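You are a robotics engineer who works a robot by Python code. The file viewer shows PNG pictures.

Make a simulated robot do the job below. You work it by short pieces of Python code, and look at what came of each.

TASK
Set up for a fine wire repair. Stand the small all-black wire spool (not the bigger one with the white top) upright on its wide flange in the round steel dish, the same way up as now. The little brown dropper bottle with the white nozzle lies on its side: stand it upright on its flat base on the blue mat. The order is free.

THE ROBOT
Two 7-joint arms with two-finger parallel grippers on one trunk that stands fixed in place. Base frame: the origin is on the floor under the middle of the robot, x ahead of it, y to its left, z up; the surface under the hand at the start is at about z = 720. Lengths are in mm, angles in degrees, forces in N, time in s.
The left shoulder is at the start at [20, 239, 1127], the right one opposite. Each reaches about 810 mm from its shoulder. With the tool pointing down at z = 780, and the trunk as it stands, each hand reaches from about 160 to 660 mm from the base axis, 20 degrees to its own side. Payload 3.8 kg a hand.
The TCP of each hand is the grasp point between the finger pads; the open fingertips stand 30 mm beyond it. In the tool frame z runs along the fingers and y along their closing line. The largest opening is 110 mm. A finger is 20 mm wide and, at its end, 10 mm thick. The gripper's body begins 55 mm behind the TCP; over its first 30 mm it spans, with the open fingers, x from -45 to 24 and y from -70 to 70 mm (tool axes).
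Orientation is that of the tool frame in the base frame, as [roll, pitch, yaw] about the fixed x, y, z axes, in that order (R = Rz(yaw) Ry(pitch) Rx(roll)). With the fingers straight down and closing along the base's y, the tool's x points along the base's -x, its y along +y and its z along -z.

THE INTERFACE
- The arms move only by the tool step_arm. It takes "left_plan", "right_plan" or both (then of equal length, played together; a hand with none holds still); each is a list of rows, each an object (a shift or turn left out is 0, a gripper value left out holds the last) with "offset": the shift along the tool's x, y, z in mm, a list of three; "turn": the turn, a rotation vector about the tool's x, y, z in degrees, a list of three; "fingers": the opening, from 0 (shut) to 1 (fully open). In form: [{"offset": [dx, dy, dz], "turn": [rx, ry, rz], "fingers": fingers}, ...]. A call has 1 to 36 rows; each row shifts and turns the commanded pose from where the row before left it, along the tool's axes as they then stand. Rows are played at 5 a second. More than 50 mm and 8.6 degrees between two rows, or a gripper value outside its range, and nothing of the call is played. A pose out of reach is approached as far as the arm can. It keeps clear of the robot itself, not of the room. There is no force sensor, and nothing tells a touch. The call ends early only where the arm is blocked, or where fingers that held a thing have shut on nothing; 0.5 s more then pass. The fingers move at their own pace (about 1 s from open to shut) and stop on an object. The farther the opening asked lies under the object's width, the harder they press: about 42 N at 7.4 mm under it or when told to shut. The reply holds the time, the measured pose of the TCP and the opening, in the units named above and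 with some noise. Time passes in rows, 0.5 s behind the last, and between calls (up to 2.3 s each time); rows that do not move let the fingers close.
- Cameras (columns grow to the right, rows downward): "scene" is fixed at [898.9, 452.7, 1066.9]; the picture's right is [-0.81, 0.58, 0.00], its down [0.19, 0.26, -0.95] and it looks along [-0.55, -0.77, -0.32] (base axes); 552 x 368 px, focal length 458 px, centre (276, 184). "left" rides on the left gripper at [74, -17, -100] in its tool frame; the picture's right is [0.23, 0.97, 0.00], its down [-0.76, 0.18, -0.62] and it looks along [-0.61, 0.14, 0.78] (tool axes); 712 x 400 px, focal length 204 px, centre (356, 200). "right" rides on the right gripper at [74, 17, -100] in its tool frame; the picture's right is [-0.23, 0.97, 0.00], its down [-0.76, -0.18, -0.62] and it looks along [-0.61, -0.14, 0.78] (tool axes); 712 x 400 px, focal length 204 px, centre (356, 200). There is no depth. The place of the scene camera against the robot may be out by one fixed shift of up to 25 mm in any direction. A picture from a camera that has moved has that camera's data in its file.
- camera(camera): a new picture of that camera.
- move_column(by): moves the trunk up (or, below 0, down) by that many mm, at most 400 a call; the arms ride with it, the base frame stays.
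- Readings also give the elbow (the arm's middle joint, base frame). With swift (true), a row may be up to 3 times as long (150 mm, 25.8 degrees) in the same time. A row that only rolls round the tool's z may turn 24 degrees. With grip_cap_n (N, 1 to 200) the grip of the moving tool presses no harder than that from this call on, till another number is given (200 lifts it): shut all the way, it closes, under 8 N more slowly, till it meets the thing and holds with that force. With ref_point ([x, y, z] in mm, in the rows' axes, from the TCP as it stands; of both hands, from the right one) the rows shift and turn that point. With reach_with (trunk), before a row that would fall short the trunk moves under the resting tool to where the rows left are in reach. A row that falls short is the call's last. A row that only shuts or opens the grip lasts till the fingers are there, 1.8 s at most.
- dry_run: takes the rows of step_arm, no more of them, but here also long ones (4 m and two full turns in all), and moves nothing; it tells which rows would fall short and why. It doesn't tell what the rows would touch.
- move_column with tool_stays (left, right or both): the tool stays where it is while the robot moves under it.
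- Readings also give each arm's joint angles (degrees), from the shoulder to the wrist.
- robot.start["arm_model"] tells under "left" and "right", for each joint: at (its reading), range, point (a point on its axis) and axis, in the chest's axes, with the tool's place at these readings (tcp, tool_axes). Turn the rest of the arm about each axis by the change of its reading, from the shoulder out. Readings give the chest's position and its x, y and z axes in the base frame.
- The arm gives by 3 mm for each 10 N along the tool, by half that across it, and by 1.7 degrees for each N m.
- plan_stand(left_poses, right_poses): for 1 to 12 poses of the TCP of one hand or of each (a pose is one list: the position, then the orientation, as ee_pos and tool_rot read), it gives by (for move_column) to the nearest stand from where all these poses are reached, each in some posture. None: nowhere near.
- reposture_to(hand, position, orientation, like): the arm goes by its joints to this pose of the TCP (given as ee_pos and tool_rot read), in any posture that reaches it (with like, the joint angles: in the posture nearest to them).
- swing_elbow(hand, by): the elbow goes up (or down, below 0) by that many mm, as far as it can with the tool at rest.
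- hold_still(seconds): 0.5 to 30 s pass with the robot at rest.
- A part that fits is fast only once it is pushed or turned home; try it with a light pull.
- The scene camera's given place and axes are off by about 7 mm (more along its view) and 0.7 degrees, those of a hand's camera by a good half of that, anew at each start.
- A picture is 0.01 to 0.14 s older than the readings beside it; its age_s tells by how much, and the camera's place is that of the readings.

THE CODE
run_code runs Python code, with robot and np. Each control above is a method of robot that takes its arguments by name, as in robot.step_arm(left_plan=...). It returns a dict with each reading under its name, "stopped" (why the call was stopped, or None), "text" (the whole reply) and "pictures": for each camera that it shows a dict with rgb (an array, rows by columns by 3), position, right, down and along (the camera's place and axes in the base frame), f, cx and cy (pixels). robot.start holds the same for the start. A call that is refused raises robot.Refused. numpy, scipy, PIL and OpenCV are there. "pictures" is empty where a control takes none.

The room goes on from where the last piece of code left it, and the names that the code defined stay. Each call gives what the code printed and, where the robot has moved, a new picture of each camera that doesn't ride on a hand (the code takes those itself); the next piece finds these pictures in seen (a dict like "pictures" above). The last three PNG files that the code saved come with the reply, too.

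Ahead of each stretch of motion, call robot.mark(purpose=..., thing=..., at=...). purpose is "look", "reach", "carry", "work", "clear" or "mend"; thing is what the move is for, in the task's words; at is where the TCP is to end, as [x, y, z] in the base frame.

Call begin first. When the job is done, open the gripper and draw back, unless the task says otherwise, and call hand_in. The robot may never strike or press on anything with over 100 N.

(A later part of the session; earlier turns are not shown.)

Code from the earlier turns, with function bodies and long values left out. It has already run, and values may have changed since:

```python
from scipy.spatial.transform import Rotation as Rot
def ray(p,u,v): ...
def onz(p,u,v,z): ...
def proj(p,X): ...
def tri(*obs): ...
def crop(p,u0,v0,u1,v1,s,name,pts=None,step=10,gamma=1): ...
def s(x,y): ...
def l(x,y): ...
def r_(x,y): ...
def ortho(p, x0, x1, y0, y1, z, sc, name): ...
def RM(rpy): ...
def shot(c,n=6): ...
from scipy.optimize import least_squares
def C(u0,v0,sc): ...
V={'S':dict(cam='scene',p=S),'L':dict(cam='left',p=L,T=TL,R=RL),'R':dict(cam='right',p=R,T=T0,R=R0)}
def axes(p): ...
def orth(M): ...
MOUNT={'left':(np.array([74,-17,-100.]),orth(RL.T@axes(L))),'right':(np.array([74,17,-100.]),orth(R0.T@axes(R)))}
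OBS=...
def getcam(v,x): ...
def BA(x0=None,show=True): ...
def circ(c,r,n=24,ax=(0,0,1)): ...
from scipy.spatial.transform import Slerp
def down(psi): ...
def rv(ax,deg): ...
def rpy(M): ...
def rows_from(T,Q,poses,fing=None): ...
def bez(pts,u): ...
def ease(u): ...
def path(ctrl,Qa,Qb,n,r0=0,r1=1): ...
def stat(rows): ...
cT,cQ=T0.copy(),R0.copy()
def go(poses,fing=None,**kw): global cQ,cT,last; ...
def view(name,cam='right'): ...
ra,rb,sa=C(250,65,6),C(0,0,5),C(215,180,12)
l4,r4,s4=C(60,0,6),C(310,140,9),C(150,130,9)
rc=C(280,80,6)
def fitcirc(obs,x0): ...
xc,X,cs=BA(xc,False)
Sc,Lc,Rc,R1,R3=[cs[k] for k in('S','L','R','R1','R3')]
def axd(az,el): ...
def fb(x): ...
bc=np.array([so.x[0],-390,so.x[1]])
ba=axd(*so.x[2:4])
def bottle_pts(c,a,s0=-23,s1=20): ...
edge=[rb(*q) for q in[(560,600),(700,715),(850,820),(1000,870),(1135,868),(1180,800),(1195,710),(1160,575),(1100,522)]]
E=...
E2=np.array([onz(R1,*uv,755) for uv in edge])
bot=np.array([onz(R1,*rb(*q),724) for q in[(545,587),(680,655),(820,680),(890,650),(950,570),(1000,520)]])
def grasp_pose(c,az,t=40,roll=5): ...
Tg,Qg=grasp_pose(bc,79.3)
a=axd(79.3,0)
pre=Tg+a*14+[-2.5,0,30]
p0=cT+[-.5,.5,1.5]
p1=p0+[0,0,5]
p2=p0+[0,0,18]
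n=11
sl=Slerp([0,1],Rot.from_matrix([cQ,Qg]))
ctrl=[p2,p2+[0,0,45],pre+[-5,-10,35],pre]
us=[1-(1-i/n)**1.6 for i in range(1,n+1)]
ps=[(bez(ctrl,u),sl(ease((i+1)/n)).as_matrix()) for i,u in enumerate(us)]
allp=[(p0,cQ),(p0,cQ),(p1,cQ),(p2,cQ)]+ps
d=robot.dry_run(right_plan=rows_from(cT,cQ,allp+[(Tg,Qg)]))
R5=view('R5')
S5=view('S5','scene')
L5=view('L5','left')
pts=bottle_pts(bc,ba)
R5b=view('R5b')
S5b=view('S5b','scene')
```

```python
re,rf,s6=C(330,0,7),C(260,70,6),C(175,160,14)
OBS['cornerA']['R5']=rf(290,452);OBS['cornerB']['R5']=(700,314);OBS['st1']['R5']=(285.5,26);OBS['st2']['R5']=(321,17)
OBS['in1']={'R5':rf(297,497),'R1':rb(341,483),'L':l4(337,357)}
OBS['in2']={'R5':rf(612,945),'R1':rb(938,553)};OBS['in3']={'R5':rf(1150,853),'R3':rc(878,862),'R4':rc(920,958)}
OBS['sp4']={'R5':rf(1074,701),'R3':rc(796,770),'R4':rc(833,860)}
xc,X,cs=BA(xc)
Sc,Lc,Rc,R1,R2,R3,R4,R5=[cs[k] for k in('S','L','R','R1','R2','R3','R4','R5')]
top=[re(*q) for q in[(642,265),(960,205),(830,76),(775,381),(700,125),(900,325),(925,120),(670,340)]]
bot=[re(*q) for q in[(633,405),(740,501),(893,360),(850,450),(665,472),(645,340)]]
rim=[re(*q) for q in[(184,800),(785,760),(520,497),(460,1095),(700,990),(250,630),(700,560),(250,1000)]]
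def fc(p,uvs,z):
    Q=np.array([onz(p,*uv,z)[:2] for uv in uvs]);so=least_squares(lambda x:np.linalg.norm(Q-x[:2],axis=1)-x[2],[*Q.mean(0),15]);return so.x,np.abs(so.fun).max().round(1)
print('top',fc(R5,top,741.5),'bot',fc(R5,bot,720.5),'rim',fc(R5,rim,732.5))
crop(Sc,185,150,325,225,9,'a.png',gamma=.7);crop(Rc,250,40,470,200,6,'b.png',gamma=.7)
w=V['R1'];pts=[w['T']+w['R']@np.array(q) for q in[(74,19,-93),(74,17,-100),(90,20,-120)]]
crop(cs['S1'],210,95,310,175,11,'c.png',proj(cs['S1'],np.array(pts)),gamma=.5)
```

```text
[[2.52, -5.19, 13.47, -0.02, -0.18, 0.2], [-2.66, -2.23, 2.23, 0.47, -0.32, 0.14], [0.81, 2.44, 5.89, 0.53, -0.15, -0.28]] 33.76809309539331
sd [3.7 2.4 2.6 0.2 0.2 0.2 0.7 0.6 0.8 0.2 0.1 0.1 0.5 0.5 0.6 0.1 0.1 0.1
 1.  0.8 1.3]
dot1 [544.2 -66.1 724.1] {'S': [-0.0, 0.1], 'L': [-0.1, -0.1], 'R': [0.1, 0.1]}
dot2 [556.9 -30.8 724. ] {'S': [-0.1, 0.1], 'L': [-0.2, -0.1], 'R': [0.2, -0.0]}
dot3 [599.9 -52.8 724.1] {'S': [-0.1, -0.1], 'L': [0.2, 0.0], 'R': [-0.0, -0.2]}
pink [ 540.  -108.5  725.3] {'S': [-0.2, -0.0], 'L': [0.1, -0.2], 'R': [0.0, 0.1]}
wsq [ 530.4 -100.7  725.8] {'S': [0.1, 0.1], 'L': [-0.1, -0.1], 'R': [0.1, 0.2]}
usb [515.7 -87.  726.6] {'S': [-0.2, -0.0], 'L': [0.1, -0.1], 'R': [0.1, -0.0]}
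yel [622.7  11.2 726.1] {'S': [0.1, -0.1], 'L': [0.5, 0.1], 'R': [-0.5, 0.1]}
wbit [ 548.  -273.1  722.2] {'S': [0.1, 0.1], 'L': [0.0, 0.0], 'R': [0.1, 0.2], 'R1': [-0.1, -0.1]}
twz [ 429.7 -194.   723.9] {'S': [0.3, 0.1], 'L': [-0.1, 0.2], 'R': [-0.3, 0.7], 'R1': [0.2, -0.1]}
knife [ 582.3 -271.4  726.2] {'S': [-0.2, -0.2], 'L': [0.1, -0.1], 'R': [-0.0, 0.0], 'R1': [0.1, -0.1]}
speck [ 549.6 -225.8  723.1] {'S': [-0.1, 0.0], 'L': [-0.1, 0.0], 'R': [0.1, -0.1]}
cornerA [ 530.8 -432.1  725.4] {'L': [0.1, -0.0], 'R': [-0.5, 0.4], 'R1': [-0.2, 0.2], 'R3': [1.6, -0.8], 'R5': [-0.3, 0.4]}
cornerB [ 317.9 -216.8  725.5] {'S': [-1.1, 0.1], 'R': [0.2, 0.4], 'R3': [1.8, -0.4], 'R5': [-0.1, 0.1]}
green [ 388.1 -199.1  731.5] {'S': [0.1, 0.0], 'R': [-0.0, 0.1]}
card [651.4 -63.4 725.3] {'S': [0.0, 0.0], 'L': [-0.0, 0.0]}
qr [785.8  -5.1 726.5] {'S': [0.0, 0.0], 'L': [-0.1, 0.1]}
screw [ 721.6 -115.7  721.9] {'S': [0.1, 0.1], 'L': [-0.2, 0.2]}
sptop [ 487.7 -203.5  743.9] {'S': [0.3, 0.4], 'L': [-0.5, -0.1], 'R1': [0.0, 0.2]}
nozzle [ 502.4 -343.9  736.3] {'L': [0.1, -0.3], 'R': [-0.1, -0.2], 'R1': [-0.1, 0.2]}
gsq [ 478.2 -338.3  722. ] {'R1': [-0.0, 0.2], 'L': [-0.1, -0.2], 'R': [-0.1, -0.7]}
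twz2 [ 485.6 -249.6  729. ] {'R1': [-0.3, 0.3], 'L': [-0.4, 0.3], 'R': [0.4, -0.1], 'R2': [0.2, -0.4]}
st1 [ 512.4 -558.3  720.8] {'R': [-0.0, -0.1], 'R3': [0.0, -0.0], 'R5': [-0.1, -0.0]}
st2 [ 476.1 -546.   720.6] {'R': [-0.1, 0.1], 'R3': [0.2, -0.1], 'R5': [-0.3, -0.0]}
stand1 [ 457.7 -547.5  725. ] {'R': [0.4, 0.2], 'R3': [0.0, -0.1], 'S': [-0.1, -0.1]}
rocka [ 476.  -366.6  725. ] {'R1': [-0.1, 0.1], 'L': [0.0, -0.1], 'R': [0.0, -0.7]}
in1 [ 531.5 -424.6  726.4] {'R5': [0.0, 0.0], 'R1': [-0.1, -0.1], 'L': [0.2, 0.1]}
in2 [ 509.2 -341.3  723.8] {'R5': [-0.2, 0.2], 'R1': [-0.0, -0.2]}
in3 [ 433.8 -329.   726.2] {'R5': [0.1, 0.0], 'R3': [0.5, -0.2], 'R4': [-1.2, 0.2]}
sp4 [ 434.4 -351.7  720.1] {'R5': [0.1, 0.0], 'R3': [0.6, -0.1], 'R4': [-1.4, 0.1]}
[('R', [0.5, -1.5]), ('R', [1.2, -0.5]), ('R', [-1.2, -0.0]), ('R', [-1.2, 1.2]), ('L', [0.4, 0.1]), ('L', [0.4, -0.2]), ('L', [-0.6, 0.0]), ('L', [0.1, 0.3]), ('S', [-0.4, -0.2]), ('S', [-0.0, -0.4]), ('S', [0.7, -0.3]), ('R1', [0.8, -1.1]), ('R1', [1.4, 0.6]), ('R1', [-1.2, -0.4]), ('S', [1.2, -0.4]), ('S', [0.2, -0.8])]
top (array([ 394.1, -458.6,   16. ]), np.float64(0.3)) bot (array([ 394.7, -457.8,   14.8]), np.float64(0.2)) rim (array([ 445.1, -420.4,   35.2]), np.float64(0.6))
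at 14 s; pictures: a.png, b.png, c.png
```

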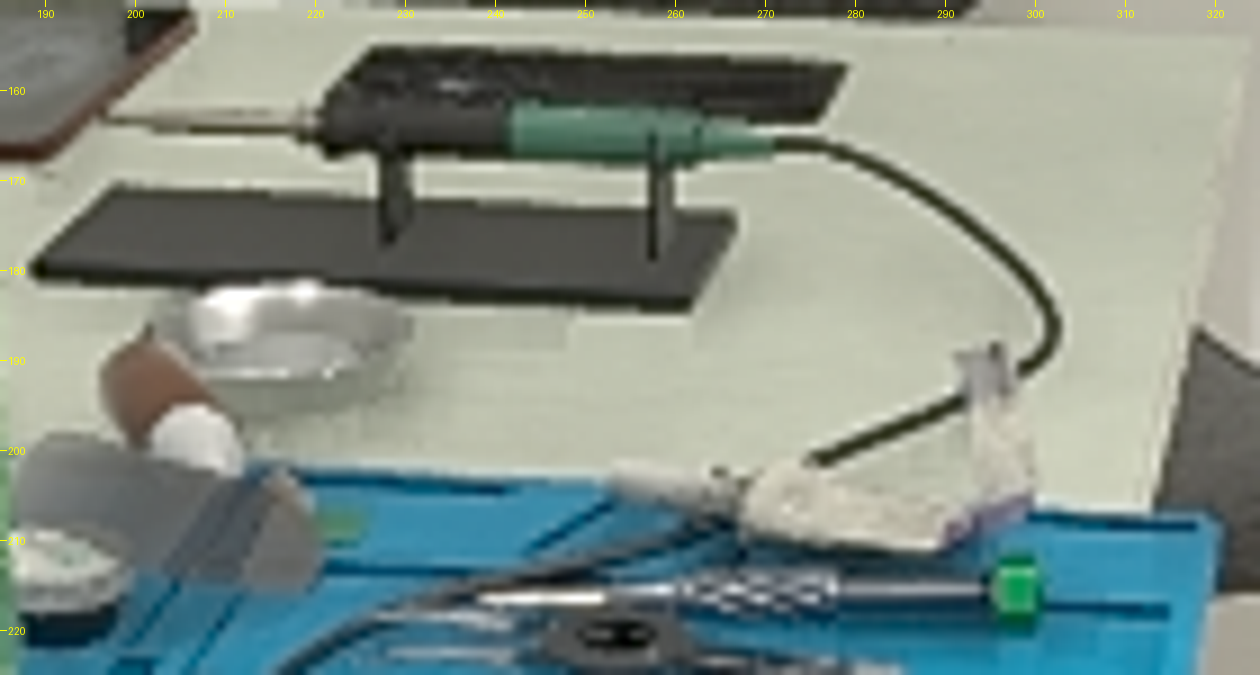

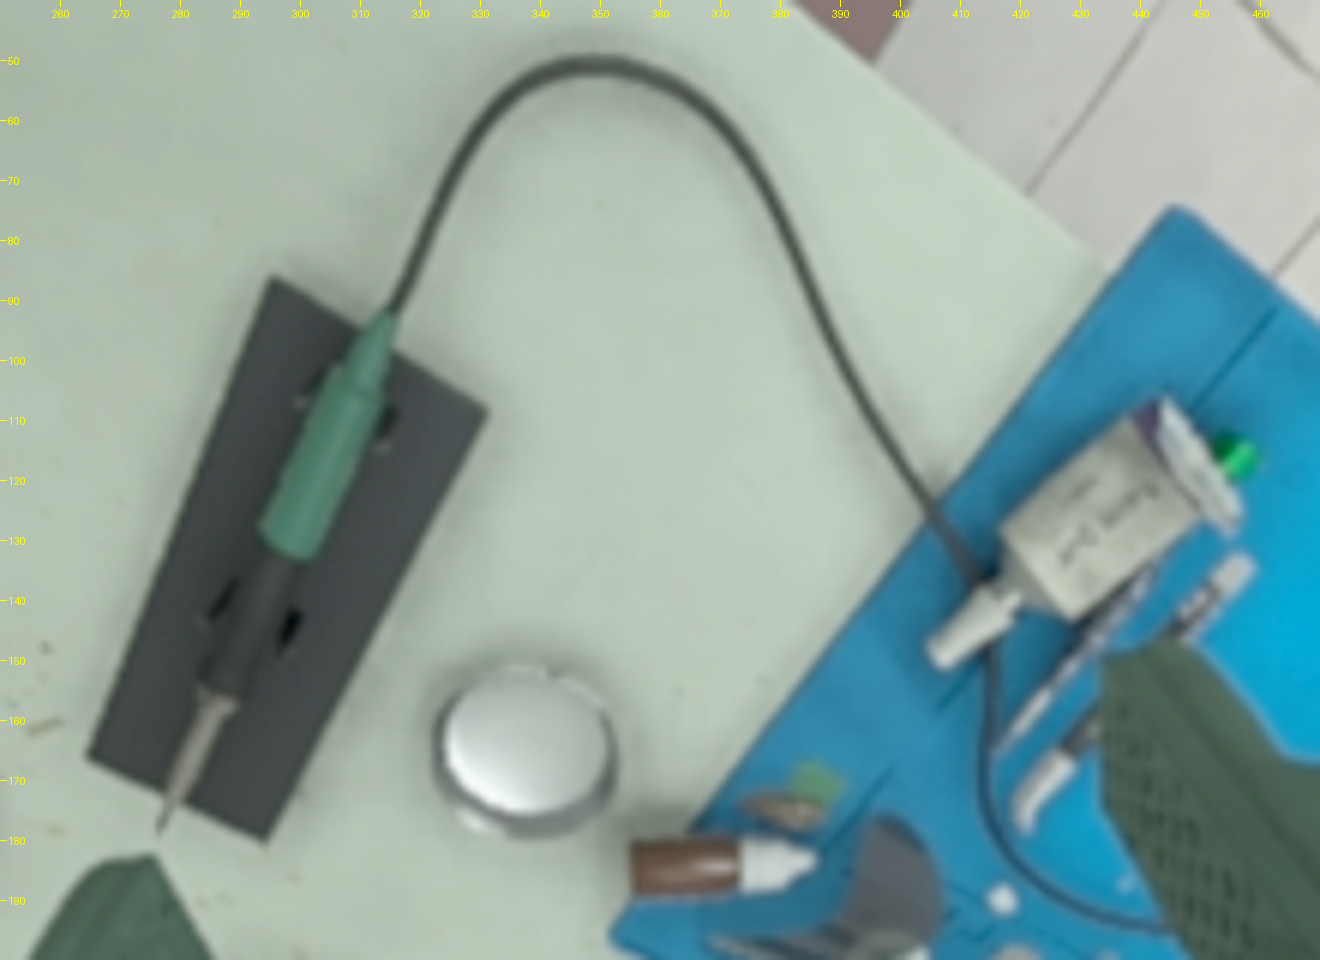

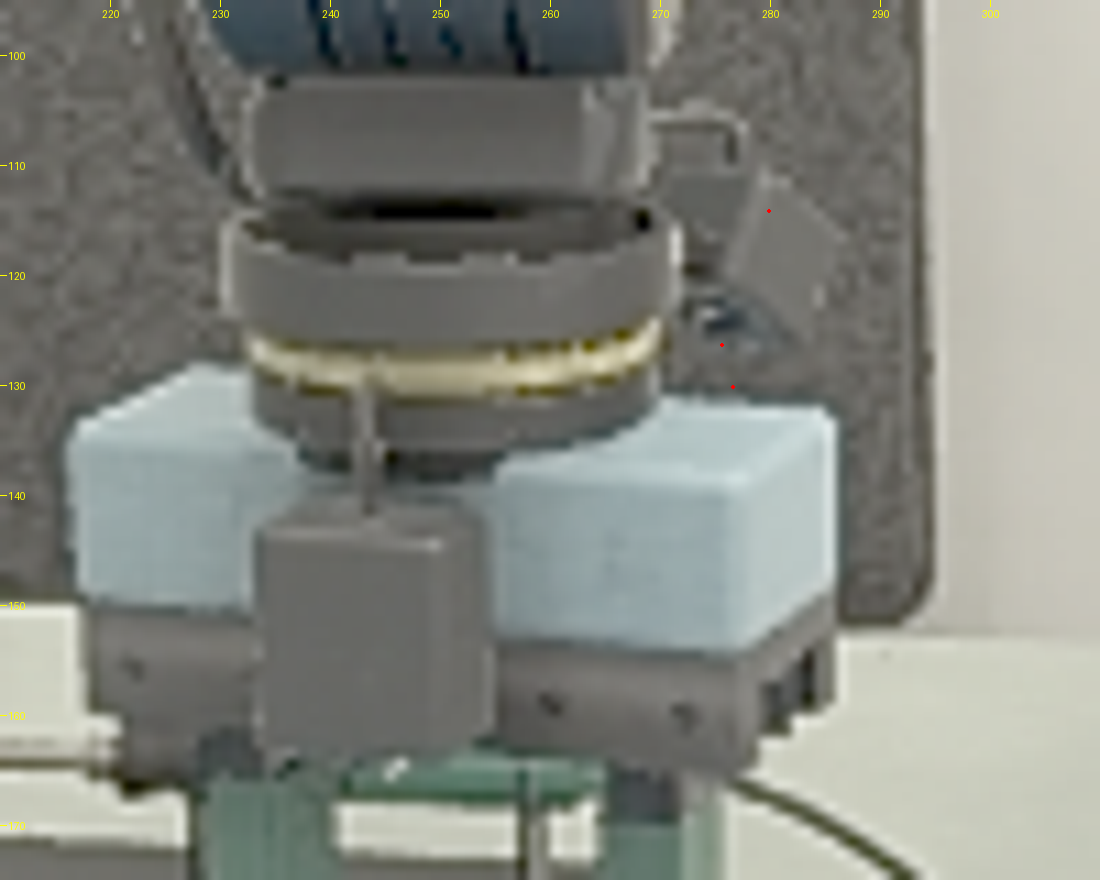

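```python
s7,r7=C(185,150,9),C(250,40,6)
iron0=tri((Sc,*s7(775,143)),(Rc,*r7(390,312)));iron1=tri((Sc,*s7(512,130)),(Rc,*r7(287,540)));iron2=tri((Sc,*s7(105,122)),(Rc,*r7(159,833)))
print(iron0,iron1,iron2)
print('glue nozzle',tri((Sc,*s7(610,478)),(Rc,*r7(938,658))),'crimp',tri((Sc,*s7(990,348)),(Rc,*r7(1165,402))),tri((Sc,*s7(985,395)),(Rc,*r7(1237,530))),'body',tri((Sc,*s7(790,490)),(Rc,*r7(1040,570))))
cabR=[r7(*q) for q in[(420,245),(470,145),(530,80),(600,63),(700,105),(770,200),(840,360),(930,510)]]
cabS=np.array([s7(*q) for q in[(775,143),(830,148),(900,175),(970,225),(1030,280),(1055,325),(1045,355),(1020,372),(960,403),(820,460)]])
cabS=np.concatenate([np.linspace(a_,b_,20) for a_,b_ in zip(cabS[:-1],cabS[1:])])
cab=[]
for uv in cabR:
    zs=np.arange(720,770,1.);e=[np.linalg.norm(cabS-proj(Sc,onz(Rc,*uv,z)),axis=1).min() for z in zs];z=zs[np.argmin(e)];cab.append(onz(Rc,*uv,z));print(cab[-1],round(min(e),1))
# arm model
am=robot.start['arm_model']['right']
def fk(q,chest=np.array([0,0,1126.])):
    M=np.eye(3);t=np.zeros(3);pts=[]
    for i in range(7):
        p=np.array(am['point'][i]);Ri=rv(am['axis'][i],q[i]-am['at'][i]);pts.append(M@p+t+chest)
        t=M@(p-Ri@p)+t;M=M@Ri
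    return M@np.array(am['tcp'])+t+chest,M@np.array(am['tool_axes']).T,pts
print(fk(last['right_joint angles'])[0],last['right_ee_pos'])
rng=np.array(am['range'])
def ik(T,Q,q0):
    q0=np.clip(q0,rng[:,0]+3.1,rng[:,1]-3.1)
    def f(q):
        t,M,_=fk(q);return np.r_[t-T,np.degrees(Rot.from_matrix(M.T@Q).as_rotvec())*3,(q-q0)*.01]
    so=least_squares(f,q0,bounds=(rng[:,0]+3,rng[:,1]-3));return so.x,np.abs(so.fun[:6]).max()
def lean(e,t):
    # t>0: wrist leans toward heading e (motor side low); t<0: leans away (camera side low)
    a=axd(e,0);return rv([a[1],-a[0],0],-t)@down(e+180)
q0=np.array(last['right_joint angles'])
for P_ in([394.8,-457.8,741],[375,-375,735]):
  for e in(45,60,75,90,105):
    for t in(50,-40):
        Q=lean(e,t);print(P_,e,t,*ik(np.array(P_)-Q[:,2]*25,Q,q0))
```

```text
(array([ 289.6, -431. ,  758.8]), [0.2, 0.2]) (array([ 340.7, -482.2,  759. ]), [0.9, 0.9]) (array([ 424.8, -565. ,  757.6]), [1.5, 1.5])
glue nozzle (array([ 431.5, -293.5,  737.6]), [0.6, 0.6]) crimp (array([ 359.5, -236.9,  770. ]), [5.9, 5.9]) (array([ 391. , -211.9,  773.6]), [2.6, 2.6]) body (array([ 406.6, -259.5,  740. ]), [0.6, 0.6])
[ 276.6 -418.2  757. ] 0.1
[ 259.4 -400.6  745. ] 0.1
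[ 250.1 -382.8  733. ] 0.1
[ 250.9 -364.6  726. ] 0.1
[ 265.7 -340.9  724. ] 0.0
[ 291.5 -326.1  722. ] 0.1
[ 336.3 -312.2  723. ] 0.3
[ 383.1 -291.1  733. ] 3.2
[ 494.8 -359.1  786.2] [494.4, -359.3, 786.6]
[394.8, -457.8, 741] 45 50 [  64.4   40.8  -92.    63.2   63.9 -112.   -19.6] 0.000906689093406299
[394.8, -457.8, 741] 45 -40 [ 45.3  85.4 -83.3  91.6 137.7 -29.2 -79.4] 0.014018038216399617
[394.8, -457.8, 741] 60 50 [  61.4   44.7  -89.5   76.    53.3 -112.   -25. ] 0.0003494356144528865
[394.8, -457.8, 741] 60 -40 [ 38.8  80.8 -71.7  82.1 136.6 -45.9 -91.6] 0.00882371882776785
[394.8, -457.8, 741] 75 50 [  61.8   48.8  -93.6   87.6   46.2 -108.8  -29.8] 0.0005524247961261608
[394.8, -457.8, 741] 75 -40 [ 32.8  73.6 -56.9  72.  127.7 -64.  -99.8] 0.005276733667142796
[394.8, -457.8, 741] 90 50 [  62.6   53.2  -98.1   97.9   38.  -104.2  -35.2] 0.00107184399385727
[394.8, -457.8, 741] 90 -40 [  33.6   64.9  -46.7   61.7  115.7  -81.8 -109.1] 0.0038662175609578825
[394.8, -457.8, 741] 105 50 [  63.    58.3 -102.4  106.7   28.3  -98.2  -41.5] 0.0016813098569331206
[394.8, -457.8, 741] 105 -40 [  41.    57.6  -47.4   51.5  106.5  -94.8 -121.5] 0.0033433788802013
[375, -375, 735] 45 50 [  68.1   36.3 -101.1   72.4   75.5 -112.    -4.1] 0.0016230660259298562
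[375, -375, 735] 45 -40 [ 48.1  85.3 -89.4 107.5 110.1 -17.1 -50. ] 0.013129683745343707
[375, -375, 735] 60 50 [  67.7   38.  -102.3   82.6   66.3 -112.    -9.3] 0.0012635687397179697
[375, -375, 735] 60 -40 [ 42.   82.3 -79.2  99.7 125.8 -31.8 -76.8] 0.011269695848201996
[375, -375, 735] 75 50 [  66.5   40.5 -102.9   92.5   55.8 -112.   -15.4] 0.0009957524029005071
[375, -375, 735] 75 -40 [ 37.8  77.5 -69.7  91.5 125.9 -48.1 -89.4] 0.007378538445748789
[375, -375, 735] 90 50 [  63.2   44.1 -101.6  101.9   43.  -112.   -23.7] 0.0009784138522377361
[375, -375, 735] 90 -40 [ 35.2  71.  -60.2  83.4 120.3 -64.8 -98.5] 0.004699164715943361
[375, -375, 735] 105 50 [  61.7   48.2 -103.5  110.5   31.2 -109.   -32.2] 0.0014424730157208518
[375, -375, 735] 105 -40 [  36.5   63.9  -54.7   75.7  113.   -80.1 -107.8] 0.003587314124142589
at 14 s; pictures: none, as the robot has not moved
```

```python
def box(x,y,z,st=8):
    g=[np.linspace(a_,b_,max(2,int(abs(b_-a_)/st)+1)) for a_,b_ in(x,y,z)];G=np.stack(np.meshgrid(*g,indexing='ij'),-1)
    m=np.ones(G.shape[:3],bool);m[1:-1,1:-1,1:-1]=False;return G[m]
cam_box=np.array([74,17,-100.])+box((-21,21),(-16,16),(-28,0))@MOUNT['right'][1].T
cyl=np.concatenate([circ([0,0,z],38,16) for z in(-100,-115,-135,-150)])
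sph=np.concatenate([circ([0,0,-190+58*np.sin(t)],58*np.cos(t),16) for t in np.radians([-60,-30,0,30,45])])
BODY=np.r_[box((-24,24),(-53,53),(-95,-55)),box((-45,-24),(-17,17),(-90,-55)),cam_box,cyl,sph]
def fingers(w): return np.concatenate([np.r_[box((-10,10),(w/2,w/2+10),(5,30),5),box((-10,10),(w/2,w/2+16),(-55,5),6)]*[1,sg,1] for sg in(1,-1)])
def caps(P,a_,b_,r):
    a_,b_=np.array(a_,float),np.array(b_,float);u=np.clip((P-a_)@(b_-a_)/((b_-a_)@(b_-a_)),0,1);return np.linalg.norm(P-a_-u[:,None]*(b_-a_),axis=1)-r
def vcyl(P,c,r,top):
    dr=np.linalg.norm(P[:,:2]-c,axis=1)-r;dz=P[:,2]-top;return np.where((dr>0)&(dz>0),np.hypot(dr,dz),np.maximum(dr,dz))
cabl=[iron0[0]]+cab+[np.array([420,-275,729.]),np.array([500,-277,725.]),np.array([555,-255,725.]),np.array([590,-190,725.]),np.array([630,-145,725.])]
OB={'iron':lambda P:caps(P,iron0[0],iron2[0],12),'cable':lambda P:np.min([caps(P,a_,b_,3) for a_,b_ in zip(cabl[:-1],cabl[1:])],0),
 'glue':lambda P:np.min([caps(P,[431,-293,738],[405,-258,738],8),caps(P,[395,-265,738],[370,-230,735],12),caps(P,[415,-245,738],[392,-217,735],12),caps(P,[360,-237,767],[391,-212,769],7)],0),
 'dish':lambda P:vcyl(P,[445,-420.4],35.2,733.5),'green':lambda P:np.minimum(vcyl(P,[599,-304],24,850),vcyl(P,[599,-304],16,888)),
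 'film':lambda P:vcyl(P,[530,-335],50,755),'heater':lambda P:caps(P,[680,-460,770],[530,-610,770],15)}
def clear(T,Q,w=42,ob=None):
    B=T+BODY@Q.T;F=T+fingers(w)@Q.T;P=np.r_[B,F]
    d={k:float(f(P).min().round(1)) for k,f in (ob or OB).items()};d['tableB']=float((B[:,2].min()-726).round(1));return d
def at(c,Q,q): return np.array(c,float)-Q@np.array(q,float)
spW=np.array([394.8,-457.8,741.7])
for e in(70,79,90): Q=lean(e,45);print('pick',e,clear(at(spW,Q,[0,0,24]),Q))
res=[]
for x in range(340,421,10):
  for y in range(-410,-329,10):
    for e in range(40,121,10):
        W=np.array([x,y,735.7]);N=W+20.5*axd(e,0);mid=(W+N)/2
        if not(-50<mid[0]+mid[1]<60): continue
        Qa,Qb=lean(e,-45),lean(e,45)
        d1,d2=clear(at(W,Qa,[0,0,24]),Qa),clear(at(N,Qb,[2.5,0,25]),Qb)
        res.append((min(min(d1.values()),min(d2.values())),x,y,e,min(d1,key=d1.get),min(d2,key=d2.get)))
res.sort(reverse=True);print(res[:12])
for e in range(-60,101,20):
    Q=lean(e,-45);T=at([445,-420.4,743],Q,[2.5,0,25]);print('dish',e,clear(T,Q,35),*ik(T,Q,q0))
```

```text
pick 70 {'iron': 22.7, 'cable': 70.2, 'glue': 68.1, 'dish': 8.3, 'green': 78.8, 'film': 47.7, 'heater': 157.2, 'tableB': 39.7}
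pick 79 {'iron': 19.6, 'cable': 68.5, 'glue': 69.0, 'dish': 4.9, 'green': 99.6, 'film': 49.3, 'heater': 158.1, 'tableB': 39.7}
pick 90 {'iron': 16.7, 'cable': 65.3, 'glue': 68.6, 'dish': 1.4, 'green': 129.6, 'film': 52.8, 'heater': 160.2, 'tableB': 39.7}
[(16.1, 390, -370, 120, 'iron', 'glue'), (16.0, 380, -370, 50, 'dish', 'dish'), (15.6, 370, -370, 40, 'iron', 'glue'), (14.5, 370, -370, 50, 'iron', 'glue'), (13.4, 380, -370, 60, 'dish', 'glue'), (13.2, 380, -360, 40, 'iron', 'cable'), (12.7, 370, -370, 60, 'iron', 'glue'), (12.7, 360, -370, 50, 'iron', 'glue'), (12.4, 380, -360, 120, 'iron', 'glue'), (12.0, 400, -370, 120, 'dish', 'glue'), (12.0, 390, -360, 120, 'iron', 'glue'), (11.9, 370, -380, 50, 'iron', 'glue')]
dish -60 {'iron': 74.4, 'cable': 27.3, 'glue': 19.2, 'dish': 0.7, 'green': 115.3, 'film': 33.2, 'heater': 161.4, 'tableB': 35.8} [ 24.   49.  -45.7 105.9   6.4 -96.3  99.5] 0.004479654313669933
dish -40 {'iron': 51.6, 'cable': 35.8, 'glue': 38.8, 'dish': 0.7, 'green': 133.6, 'film': 39.4, 'heater': 165.8, 'tableB': 35.8} [ 27.7  62.3 -57.9 112.4  10.2 -77.9  96.8] 0.004389034728596009
dish -20 {'iron': 34.6, 'cable': 45.2, 'glue': 70.8, 'dish': 0.7, 'green': 139.3, 'film': 40.3, 'heater': 157.7, 'tableB': 35.8} [ 32.2  72.5 -67.8 114.1   9.9 -56.   90. ] 0.007660247681039346
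dish 0 {'iron': 0.2, 'cable': 4.8, 'glue': 87.1, 'dish': 0.7, 'green': 143.2, 'film': 42.9, 'heater': 152.4, 'tableB': 35.8} [ 31.6  78.7 -69.  110.8  13.4 -32.6  74.6] 0.013451645135376947
dish 20 {'iron': -4.9, 'cable': 8.5, 'glue': 91.2, 'dish': 0.7, 'green': 150.6, 'film': 49.6, 'heater': 150.4, 'tableB': 35.8} [ 38.8  81.3 -76.3 103.   51.4 -12.1  25. ] 0.011423662418026819
dish 40 {'iron': 6.9, 'cable': 50.6, 'glue': 91.1, 'dish': 0.7, 'green': 156.6, 'film': 57.8, 'heater': 133.3, 'tableB': 35.8} [ 29.6  78.2 -61.5  91.5 124.6 -25.1 -63.8] 0.013068365024973477
dish 60 {'iron': 10.3, 'cable': 78.9, 'glue': 95.5, 'dish': 0.7, 'green': 148.2, 'film': 54.1, 'heater': 109.0, 'tableB': 35.8} [ 19.4  66.9 -35.8  77.2 118.5 -55.2 -81.2] 0.006126561133442119
dish 80 {'iron': -7.8, 'cable': 104.0, 'glue': 103.5, 'dish': 0.7, 'green': 141.7, 'film': 45.9, 'heater': 87.6, 'tableB': 35.8} [ 31.2  57.  -35.5  60.3 111.2 -79.7 -98.2] 0.003711365090613694
dish 100 {'iron': 0.0, 'cable': 120.6, 'glue': 108.3, 'dish': 0.7, 'green': 138.9, 'film': 41.1, 'heater': 46.1, 'tableB': 35.8} [  46.6   47.2  -42.5   39.3  102.3  -98.  -118.7] 0.004892703879202709
at 14 s; pictures: none, as the robot has not moved
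```

```python
for e in(70,75,79,85):
  for t in(50,55):
    Q=lean(e,t);T=at(spW,Q,[-2,0,24]);print('pick',e,t,clear(T,Q),*ik(T,Q,q0))
for t2,t3 in((-35,45),(-40,45),(-38,42)):
  res=[]
  for x in range(350,421,10):
    for y in range(-410,-339,10):
      for e in range(60,131,10):
        W=np.array([x,y,735.7]);N=W+20.5*axd(e,0);mid=(W+N)/2
        if not(-50<mid[0]+mid[1]<60): continue
        Qa,Qb=lean(e,t2),lean(e,t3)
        d1,d2=clear(at(W,Qa,[-2,0,24]),Qa),clear(at(N,Qb,[2.5,0,25]),Qb)
        res.append((min(min(d1.values()),min(d2.values())),x,y,e,min(d1,key=d1.get),min(d2,key=d2.get)))
  res.sort(reverse=True);print(t2,t3,res[:10])
```

```text
pick 70 50 {'iron': 20.9, 'cable': 70.3, 'glue': 60.6, 'dish': 9.4, 'green': 70.9, 'film': 42.3, 'heater': 156.5, 'tableB': 33.5} [  61.7   47.8  -92.1   84.2   48.7 -110.   -28.3] 0.0005003539201311469
pick 70 55 {'iron': 21.0, 'cable': 69.3, 'glue': 52.0, 'dish': 8.6, 'green': 66.0, 'film': 35.1, 'heater': 156.5, 'tableB': 25.8} [  63.2   44.9  -96.5   81.3   48.6 -112.   -27.1] 0.000500191694015939
pick 75 50 {'iron': 19.1, 'cable': 69.2, 'glue': 61.4, 'dish': 7.9, 'green': 83.8, 'film': 43.7, 'heater': 156.8, 'tableB': 33.5} [  61.9   49.2  -93.6   87.9   46.2 -108.8  -30. ] 0.0005614609609665422
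pick 75 55 {'iron': 19.1, 'cable': 64.1, 'glue': 52.8, 'dish': 7.4, 'green': 80.7, 'film': 35.9, 'heater': 156.9, 'tableB': 25.8} [  61.8   46.4  -95.5   85.3   44.4 -111.8  -29.4] 0.0004944243099771484
pick 79 50 {'iron': 17.8, 'cable': 68.5, 'glue': 61.6, 'dish': 6.5, 'green': 95.2, 'film': 44.4, 'heater': 157.2, 'tableB': 33.5} [  62.2   50.3  -94.8   90.8   44.1 -107.7  -31.4] 0.0006694300608147629
pick 79 55 {'iron': 17.8, 'cable': 60.9, 'glue': 53.1, 'dish': 6.2, 'green': 91.6, 'film': 37.3, 'heater': 157.3, 'tableB': 25.8} [  62.1   47.6  -96.8   88.3   42.2 -110.7  -30.5] 0.0006120586474943867
pick 85 50 {'iron': 16.1, 'cable': 67.2, 'glue': 60.6, 'dish': 5.0, 'green': 112.6, 'film': 46.6, 'heater': 158.1, 'tableB': 33.5} [  62.5   52.1  -96.6   94.8   40.9 -105.9  -33.6] 0.0008894237929228109
pick 85 55 {'iron': 16.1, 'cable': 58.2, 'glue': 52.0, 'dish': 4.4, 'green': 109.2, 'film': 40.6, 'heater': 158.3, 'tableB': 25.8} [  62.4   49.4  -98.7   92.7   38.8 -109.   -32.3] 0.000845587647733343
-35 45 [(23.0, 370, -380, 130, 'dish', 'cable'), (21.6, 360, -390, 130, 'iron', 'cable'), (21.3, 360, -380, 130, 'iron', 'cable'), (20.1, 380, -380, 130, 'dish', 'cable'), (19.3, 350, -380, 130, 'iron', 'cable'), (19.0, 370, -390, 130, 'dish', 'cable'), (18.8, 400, -370, 130, 'dish', 'glue'), (18.6, 380, -370, 120, 'dish', 'glue'), (18.1, 360, -400, 130, 'iron', 'iron'), (18.0, 370, -380, 120, 'iron', 'glue')]
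-40 45 [(23.0, 370, -380, 130, 'dish', 'cable'), (20.0, 360, -380, 130, 'iron', 'cable'), (18.4, 380, -380, 130, 'dish', 'cable'), (17.6, 390, -370, 130, 'dish', 'glue'), (17.6, 380, -370, 130, 'dish', 'cable'), (17.4, 370, -390, 130, 'dish', 'cable'), (17.2, 400, -370, 130, 'dish', 'glue'), (17.1, 390, -370, 120, 'dish', 'glue'), (15.8, 370, -370, 130, 'dish', 'cable'), (15.4, 380, -370, 120, 'iron', 'glue')]
-38 42 [(24.0, 370, -380, 130, 'dish', 'cable'), (22.2, 360, -380, 130, 'iron', 'cable'), (20.8, 390, -370, 130, 'dish', 'cable'), (19.6, 380, -370, 120, 'iron', 'cable'), (19.1, 380, -380, 130, 'dish', 'cable'), (18.9, 380, -370, 130, 'dish', 'cable'), (18.3, 360, -390, 130, 'iron', 'cable'), (18.3, 350, -380, 130, 'iron', 'cable'), (18.0, 370, -390, 130, 'dish', 'cable'), (17.8, 400, -370, 130, 'dish', 'cable')]
at 14 s; pictures: none, as the robot has not moved
```

```python
def pclear(ps,w=42,ob=None):
    ds=[clear(t,q,w,ob) for t,q in ps];return {k:min(d[k] for d in ds) for k in ds[0]}
Q1=lean(72,50);T1=at(spW,Q1,[-1,0,24])
pre=T1+axd(72,0)*12+[0,0,24]
ps=path([cT,(cT+pre)/2+[0,0,14],pre],cQ,Q1,8)
print(pclear(ps,44))
Q2=lean(122,-40);W=np.array([382,-370,735.7]);T2=at(W,Q2,[-1,0,24]);Q3=lean(122,45);T3=at(W+20.5*axd(122,0),Q3,[2.5,0,25]);Q4=lean(-20,-45);T4=at([445,-420.4,743],Q4,[2.5,0,25])
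d=robot.dry_run(right_plan=rows_from(cT,cQ,ps+[(T1,Q1),(T1+[0,0,30],Q1),(T2+[0,0,25],Q2),(T2,Q2),(T3,Q3),(T3+[0,0,40],Q3),(T4+[0,0,35],Q4),(T4,Q4)]));print(d['text'])
assert 'every row' in d['text']
robot.mark(purpose='mend',thing='small all-black wire spool',at=T1.round(1).tolist())
go(ps,[44/110]*8)
R6=view('R6');S6=view('S6','scene');L6=view('L6','left')
pts=np.r_[circ(spW+[0,0,.8],15.8),circ([394.8,-457.8,721],14.8)]
crop(R6,220,90,460,290,6,'a.png',proj(R6,pts),gamma=.7)
crop(S6,160,150,265,230,12,'b.png',gamma=.7)
crop(L6,60,0,230,120,8,'c.png',gamma=.7)
```

```text
{'iron': 30.6, 'cable': 71.6, 'glue': 61.2, 'dish': 21.6, 'green': 21.6, 'film': 5.4, 'heater': 144.3, 'tableB': 56.8}
every row is in reach
(8, np.float64(21.25958750775753), np.float64(2.4933333872549013))
t: 15.5
left_ee_pos: [487.1, -12.6, 1046.7]
left_tool_rot: [180.0, -0.1, -179.9]
left_grip_width: 109.9
left_joint angles: [94.5, 4.9, -75.8, 70.3, -90.7, 105.2, -114.1]
left_elbow: [343.2, 238.9, 1160.7]
right_ee_pos: [403.7, -429.7, 782.2]
right_tool_rot: [-179.9, -49.7, -108.1]
right_grip_width: 44.2
right_joint angles: [69.8, 48.1, -100.8, 88.9, 54.2, -109.5, -25.5]
right_elbow: [240.0, -462.1, 1037.1]
right joints allow a turn about the tool's z of: [200.0, -150.0]
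trunk travel left (down, up): [-223.0, 347.0]
chest position: [-0.4, 0.1, 1127.2]
chest axes: [[1.0, 0.0, 0.0], [0.0, 1.0, 0.0], [0.0, 0.0, 1.0]]
cmd [ 404.  -429.5  781.9] [-180.  -50. -108.] stopped None
at 16 s; pictures: scene, a.png, b.png, c.png
```

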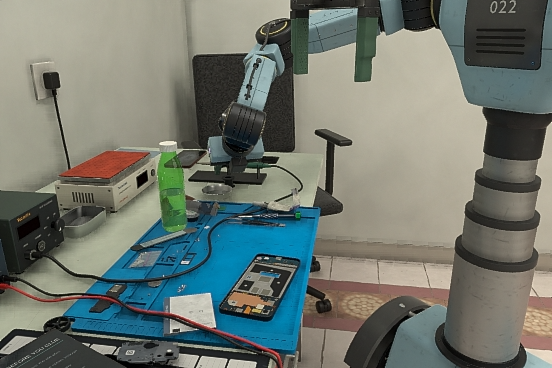

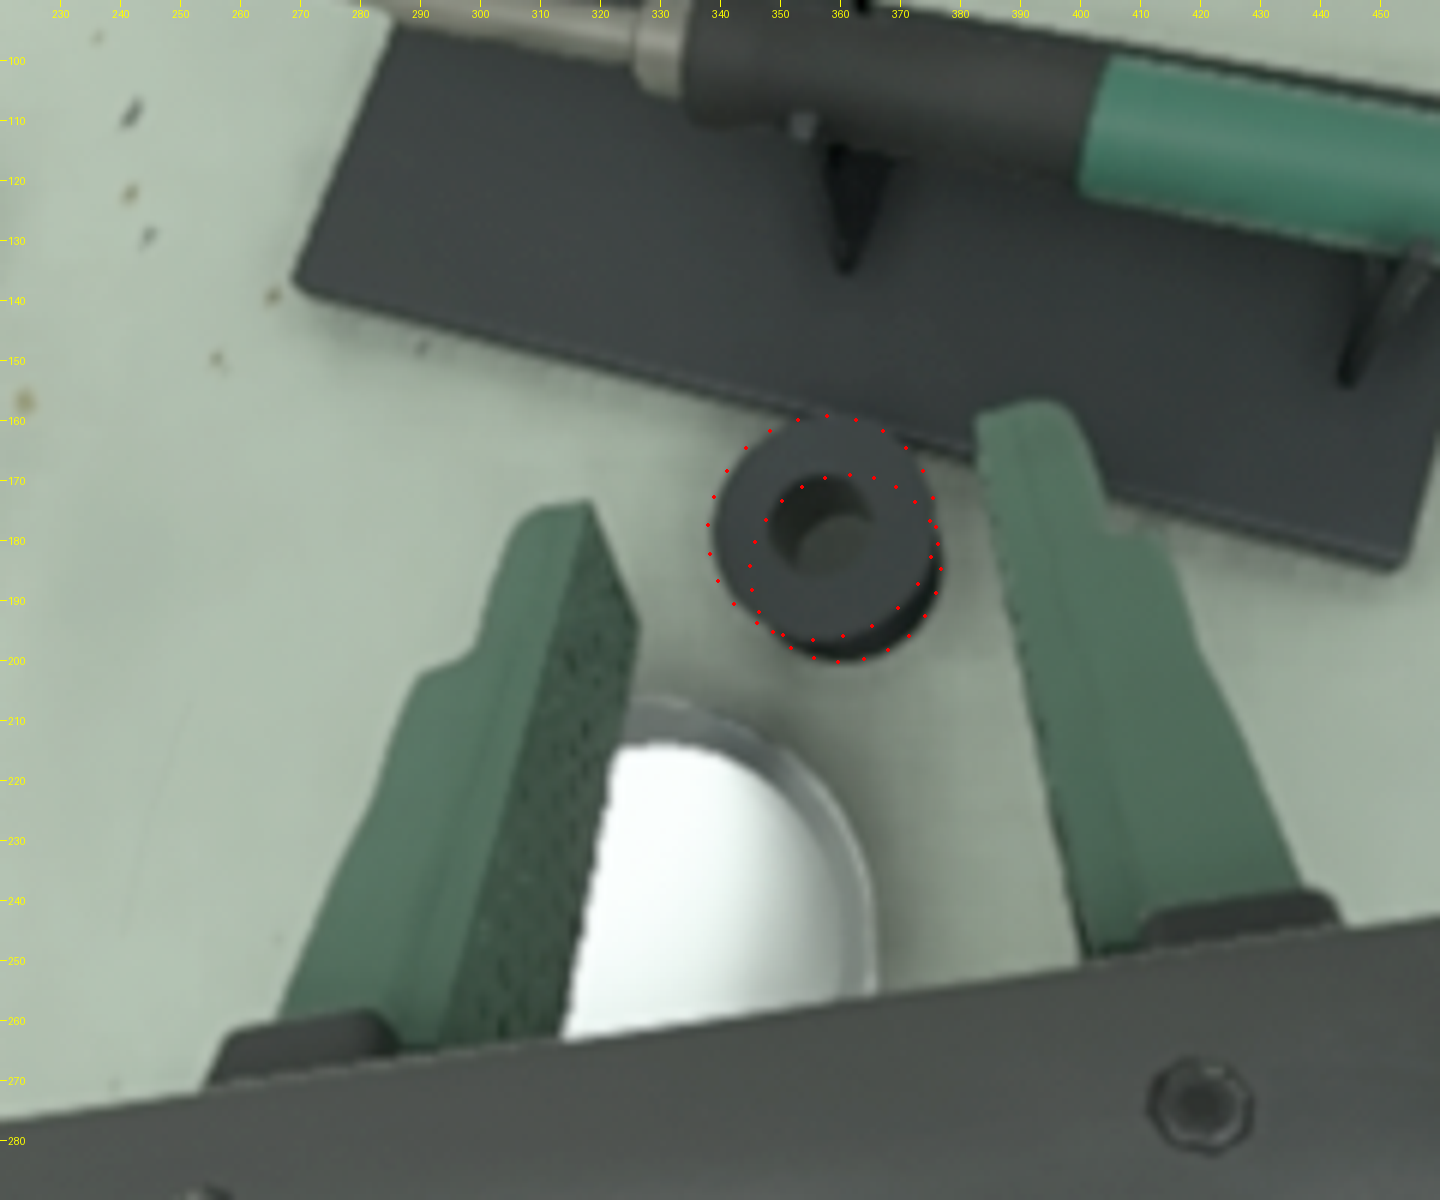

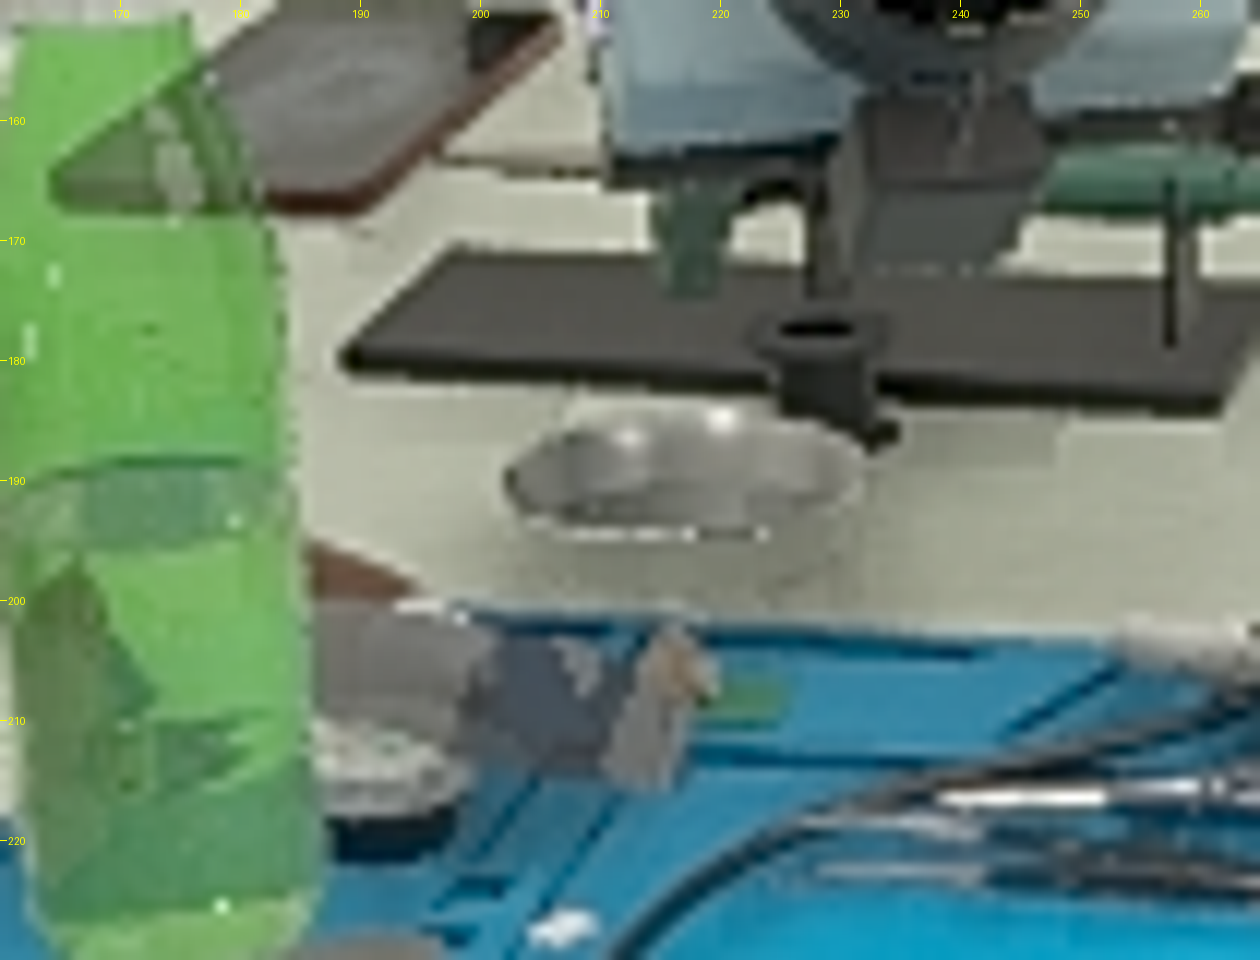

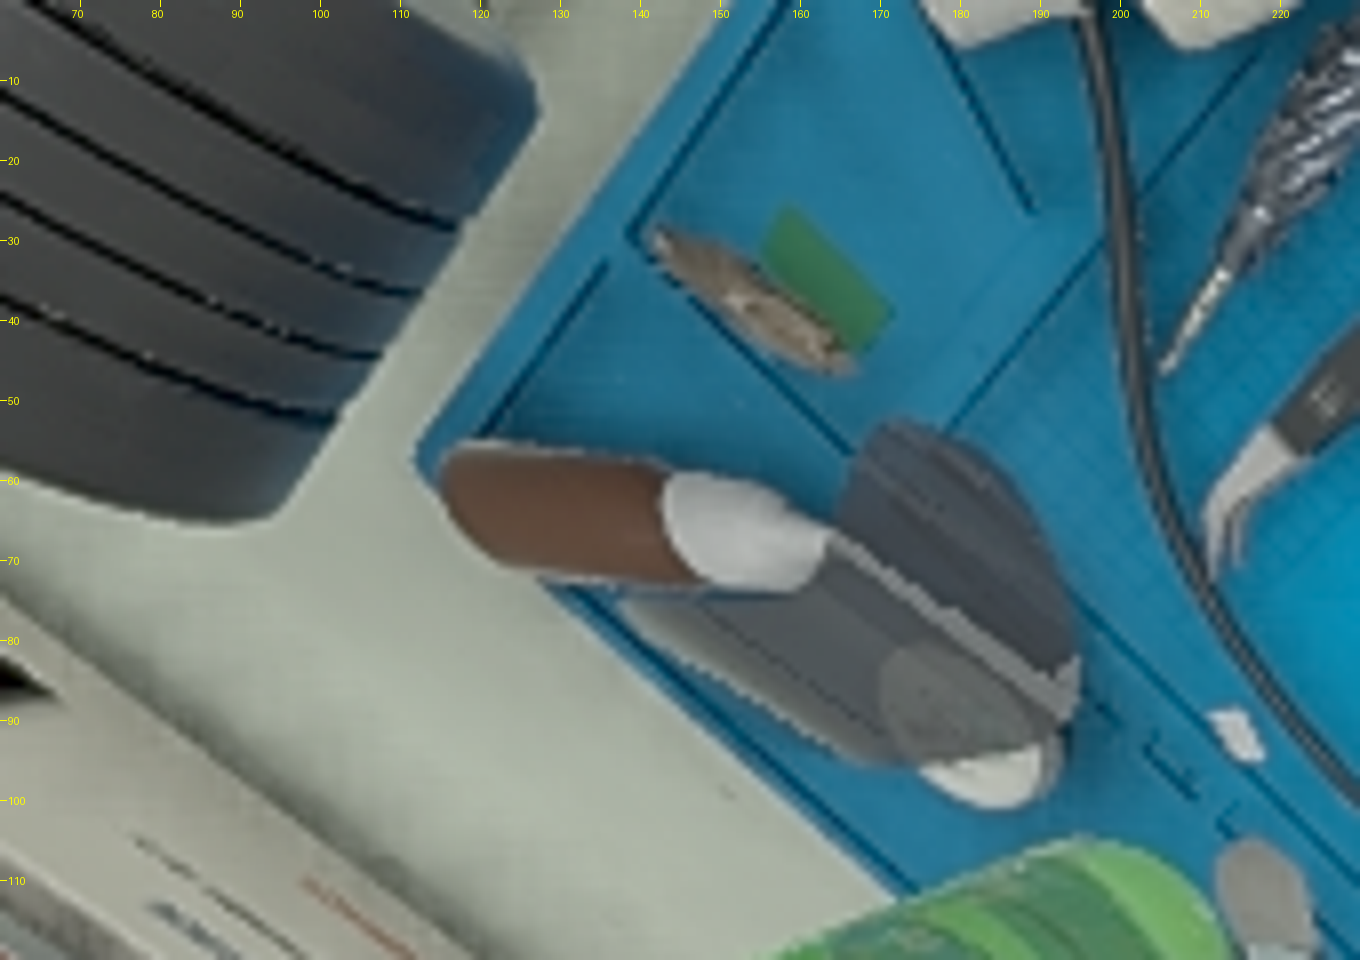

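```python
robot.mark(purpose='mend',thing='small all-black wire spool',at=T1.round(1).tolist())
ps=path([cT,T1],cQ,Q1,4)
go(ps+[ps[-1]],[44/110]*4+[0],grip_cap_n=25)
R7=view('R7');S7=view('S7','scene')
w=V['R7']
pts=np.r_[circ(spW+[0,0,.8],15.6),circ([394.8,-457.8,721],14.8),[w['T']+w['R']@[x,sg*15.3,z] for x,z in((10,30),(-10,30),(-1,24)) for sg in(1,-1)]]
crop(R7,290,130,420,240,8,'a.png',proj(R7,pts),gamma=.7)
crop(S7,200,155,265,205,14,'b.png',gamma=.7)
```

```text
(5, np.float64(9.223697360603284), np.float64(0.0))
t: 17.4
left_ee_pos: [487.1, -12.5, 1046.8]
left_tool_rot: [180.0, -0.1, -179.9]
left_grip_width: 109.9
left_joint angles: [94.5, 4.9, -75.8, 70.3, -90.7, 105.2, -114.1]
left_elbow: [343.2, 238.9, 1160.7]
right_ee_pos: [400.2, -440.2, 757.0]
right_tool_rot: [-179.9, -49.7, -108.0]
right_grip_width: 30.7
right_joint angles: [67.4, 48.0, -101.4, 86.0, 52.6, -106.1, -26.0]
right_elbow: [236.8, -458.3, 1029.6]
right joints allow a turn about the tool's z of: [200.0, -150.0]
trunk travel left (down, up): [-223.0, 347.0]
chest position: [-0.4, 0.1, 1127.2]
chest axes: [[1.0, 0.0, 0.0], [0.0, 1.0, 0.0], [0.0, 0.0, 1.0]]
cmd [ 400.3 -440.9  757.9] [-180.  -50. -108.] stopped None
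at 17 s; pictures: scene, a.png, b.png
```

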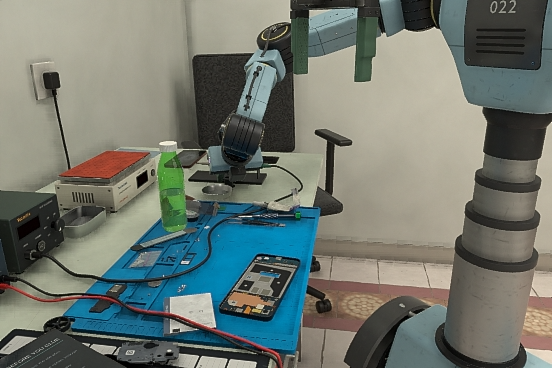

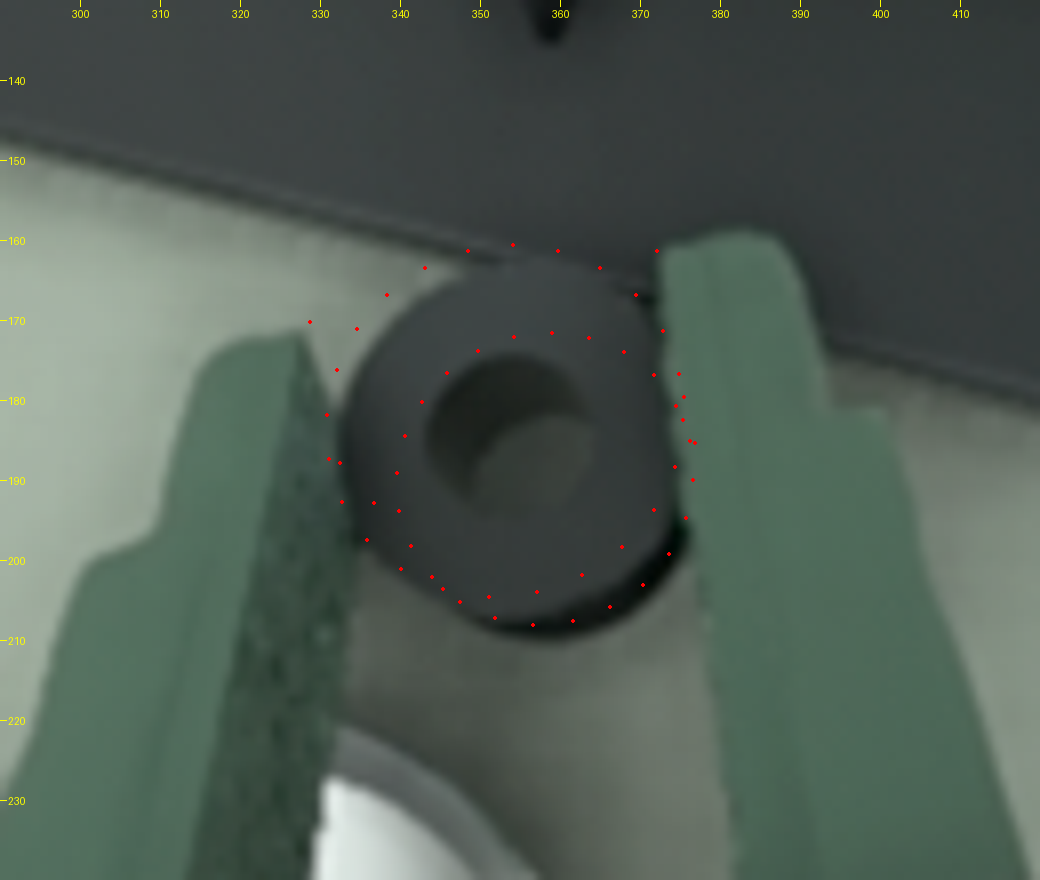

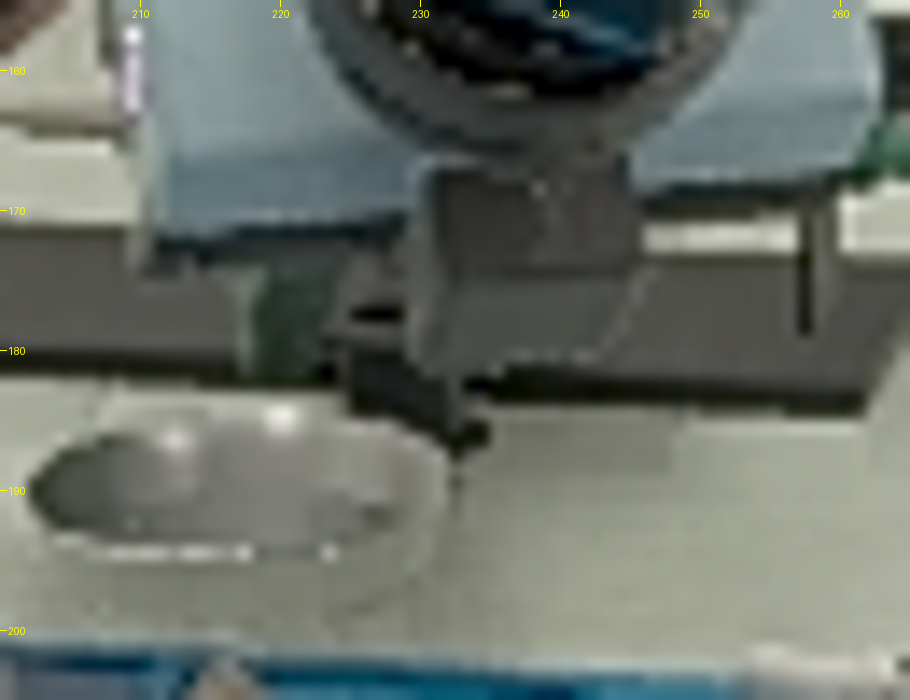

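```python
def cpath(ctrl,Qa,Qb,n,qa,qb=None,r0=0,r1=1):
    qb=qa if qb is None else qb;qa,qb=np.array(qa,float),np.array(qb,float)
    return [(c-Q@(qa+(qb-qa)*ease((i+1)/n)),Q) for i,(c,Q) in enumerate(path(ctrl,Qa,Qb,n,r0,r1))]
print(w['R'].T@(spW-w['T']))
qW=np.array([-2.2,0,23.7]);c0=cT+cQ@qW
Wh=W+[0,0,9]
ps=cpath([c0,c0+[0,0,55],Wh+[0,0,30],Wh],cQ,Q2,20,qW,r0=.08)
print(pclear(ps,31),stat(rows_from(cT,cQ,ps)))
d=robot.dry_run(right_plan=rows_from(cT,cQ,ps));print(d['text']);assert 'every row' in d['text']
robot.mark(purpose='mend',thing='small all-black wire spool',at=at(W,Q2,qW).round(1).tolist())
go(ps)
R8=view('R8');S8=view('S8','scene');L8=view('L8','left')
crop(R8,290,130,420,240,8,'a.png',gamma=.7)
crop(S8,210,150,290,215,14,'b.png',gamma=.7)
crop(R8,0,0,712,330,2,'c.png',step=20,gamma=.8)
```

```text
[ 0.2 -0.3 23.9]
{'iron': 21.5, 'cable': 56.6, 'glue': 56.3, 'dish': 9.5, 'green': 75.7, 'film': 43.6, 'heater': 93.3, 'tableB': 34.0} (20, np.float64(7.128883082222629), np.float64(8.15890696417112))
every row is in reach
(20, np.float64(7.128883082222629), np.float64(8.15890696417112))
t: 19.6
left_ee_pos: [487.0, -12.6, 1046.8]
left_tool_rot: [180.0, -0.1, -179.9]
left_grip_width: 109.9
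left_joint angles: [94.5, 4.9, -75.8, 70.3, -90.7, 105.2, -114.1]
left_elbow: [343.2, 238.9, 1160.7]
right_ee_pos: [392.4, -415.7, 797.9]
right_tool_rot: [169.9, -17.3, -87.1]
right_grip_width: 12.1
right_joint angles: [70.5, 62.8, -91.1, 99.3, 70.0, -91.7, -51.9]
right_elbow: [181.9, -510.1, 1069.4]
right joints allow a turn about the tool's z of: [230.0, -120.0]
trunk travel left (down, up): [-223.0, 347.0]
chest position: [-0.5, -0.0, 1127.2]
chest axes: [[1.0, 0.0, 0.0001], [0.0, 1.0, 0.0001], [-0.0001, -0.0001, 1.0]]
stopped in row 10 (right hand): the held thing left the tool; the commanded pose is now the measured one
cmd [ 391.  -384.3  761.4] [-180.   40.  -58.] stopped stopped in row 10 (right hand): the held thing left the tool; the commanded pose is now the measured one
at 20 s; pictures: scene, a.png, b.png, c.png
```

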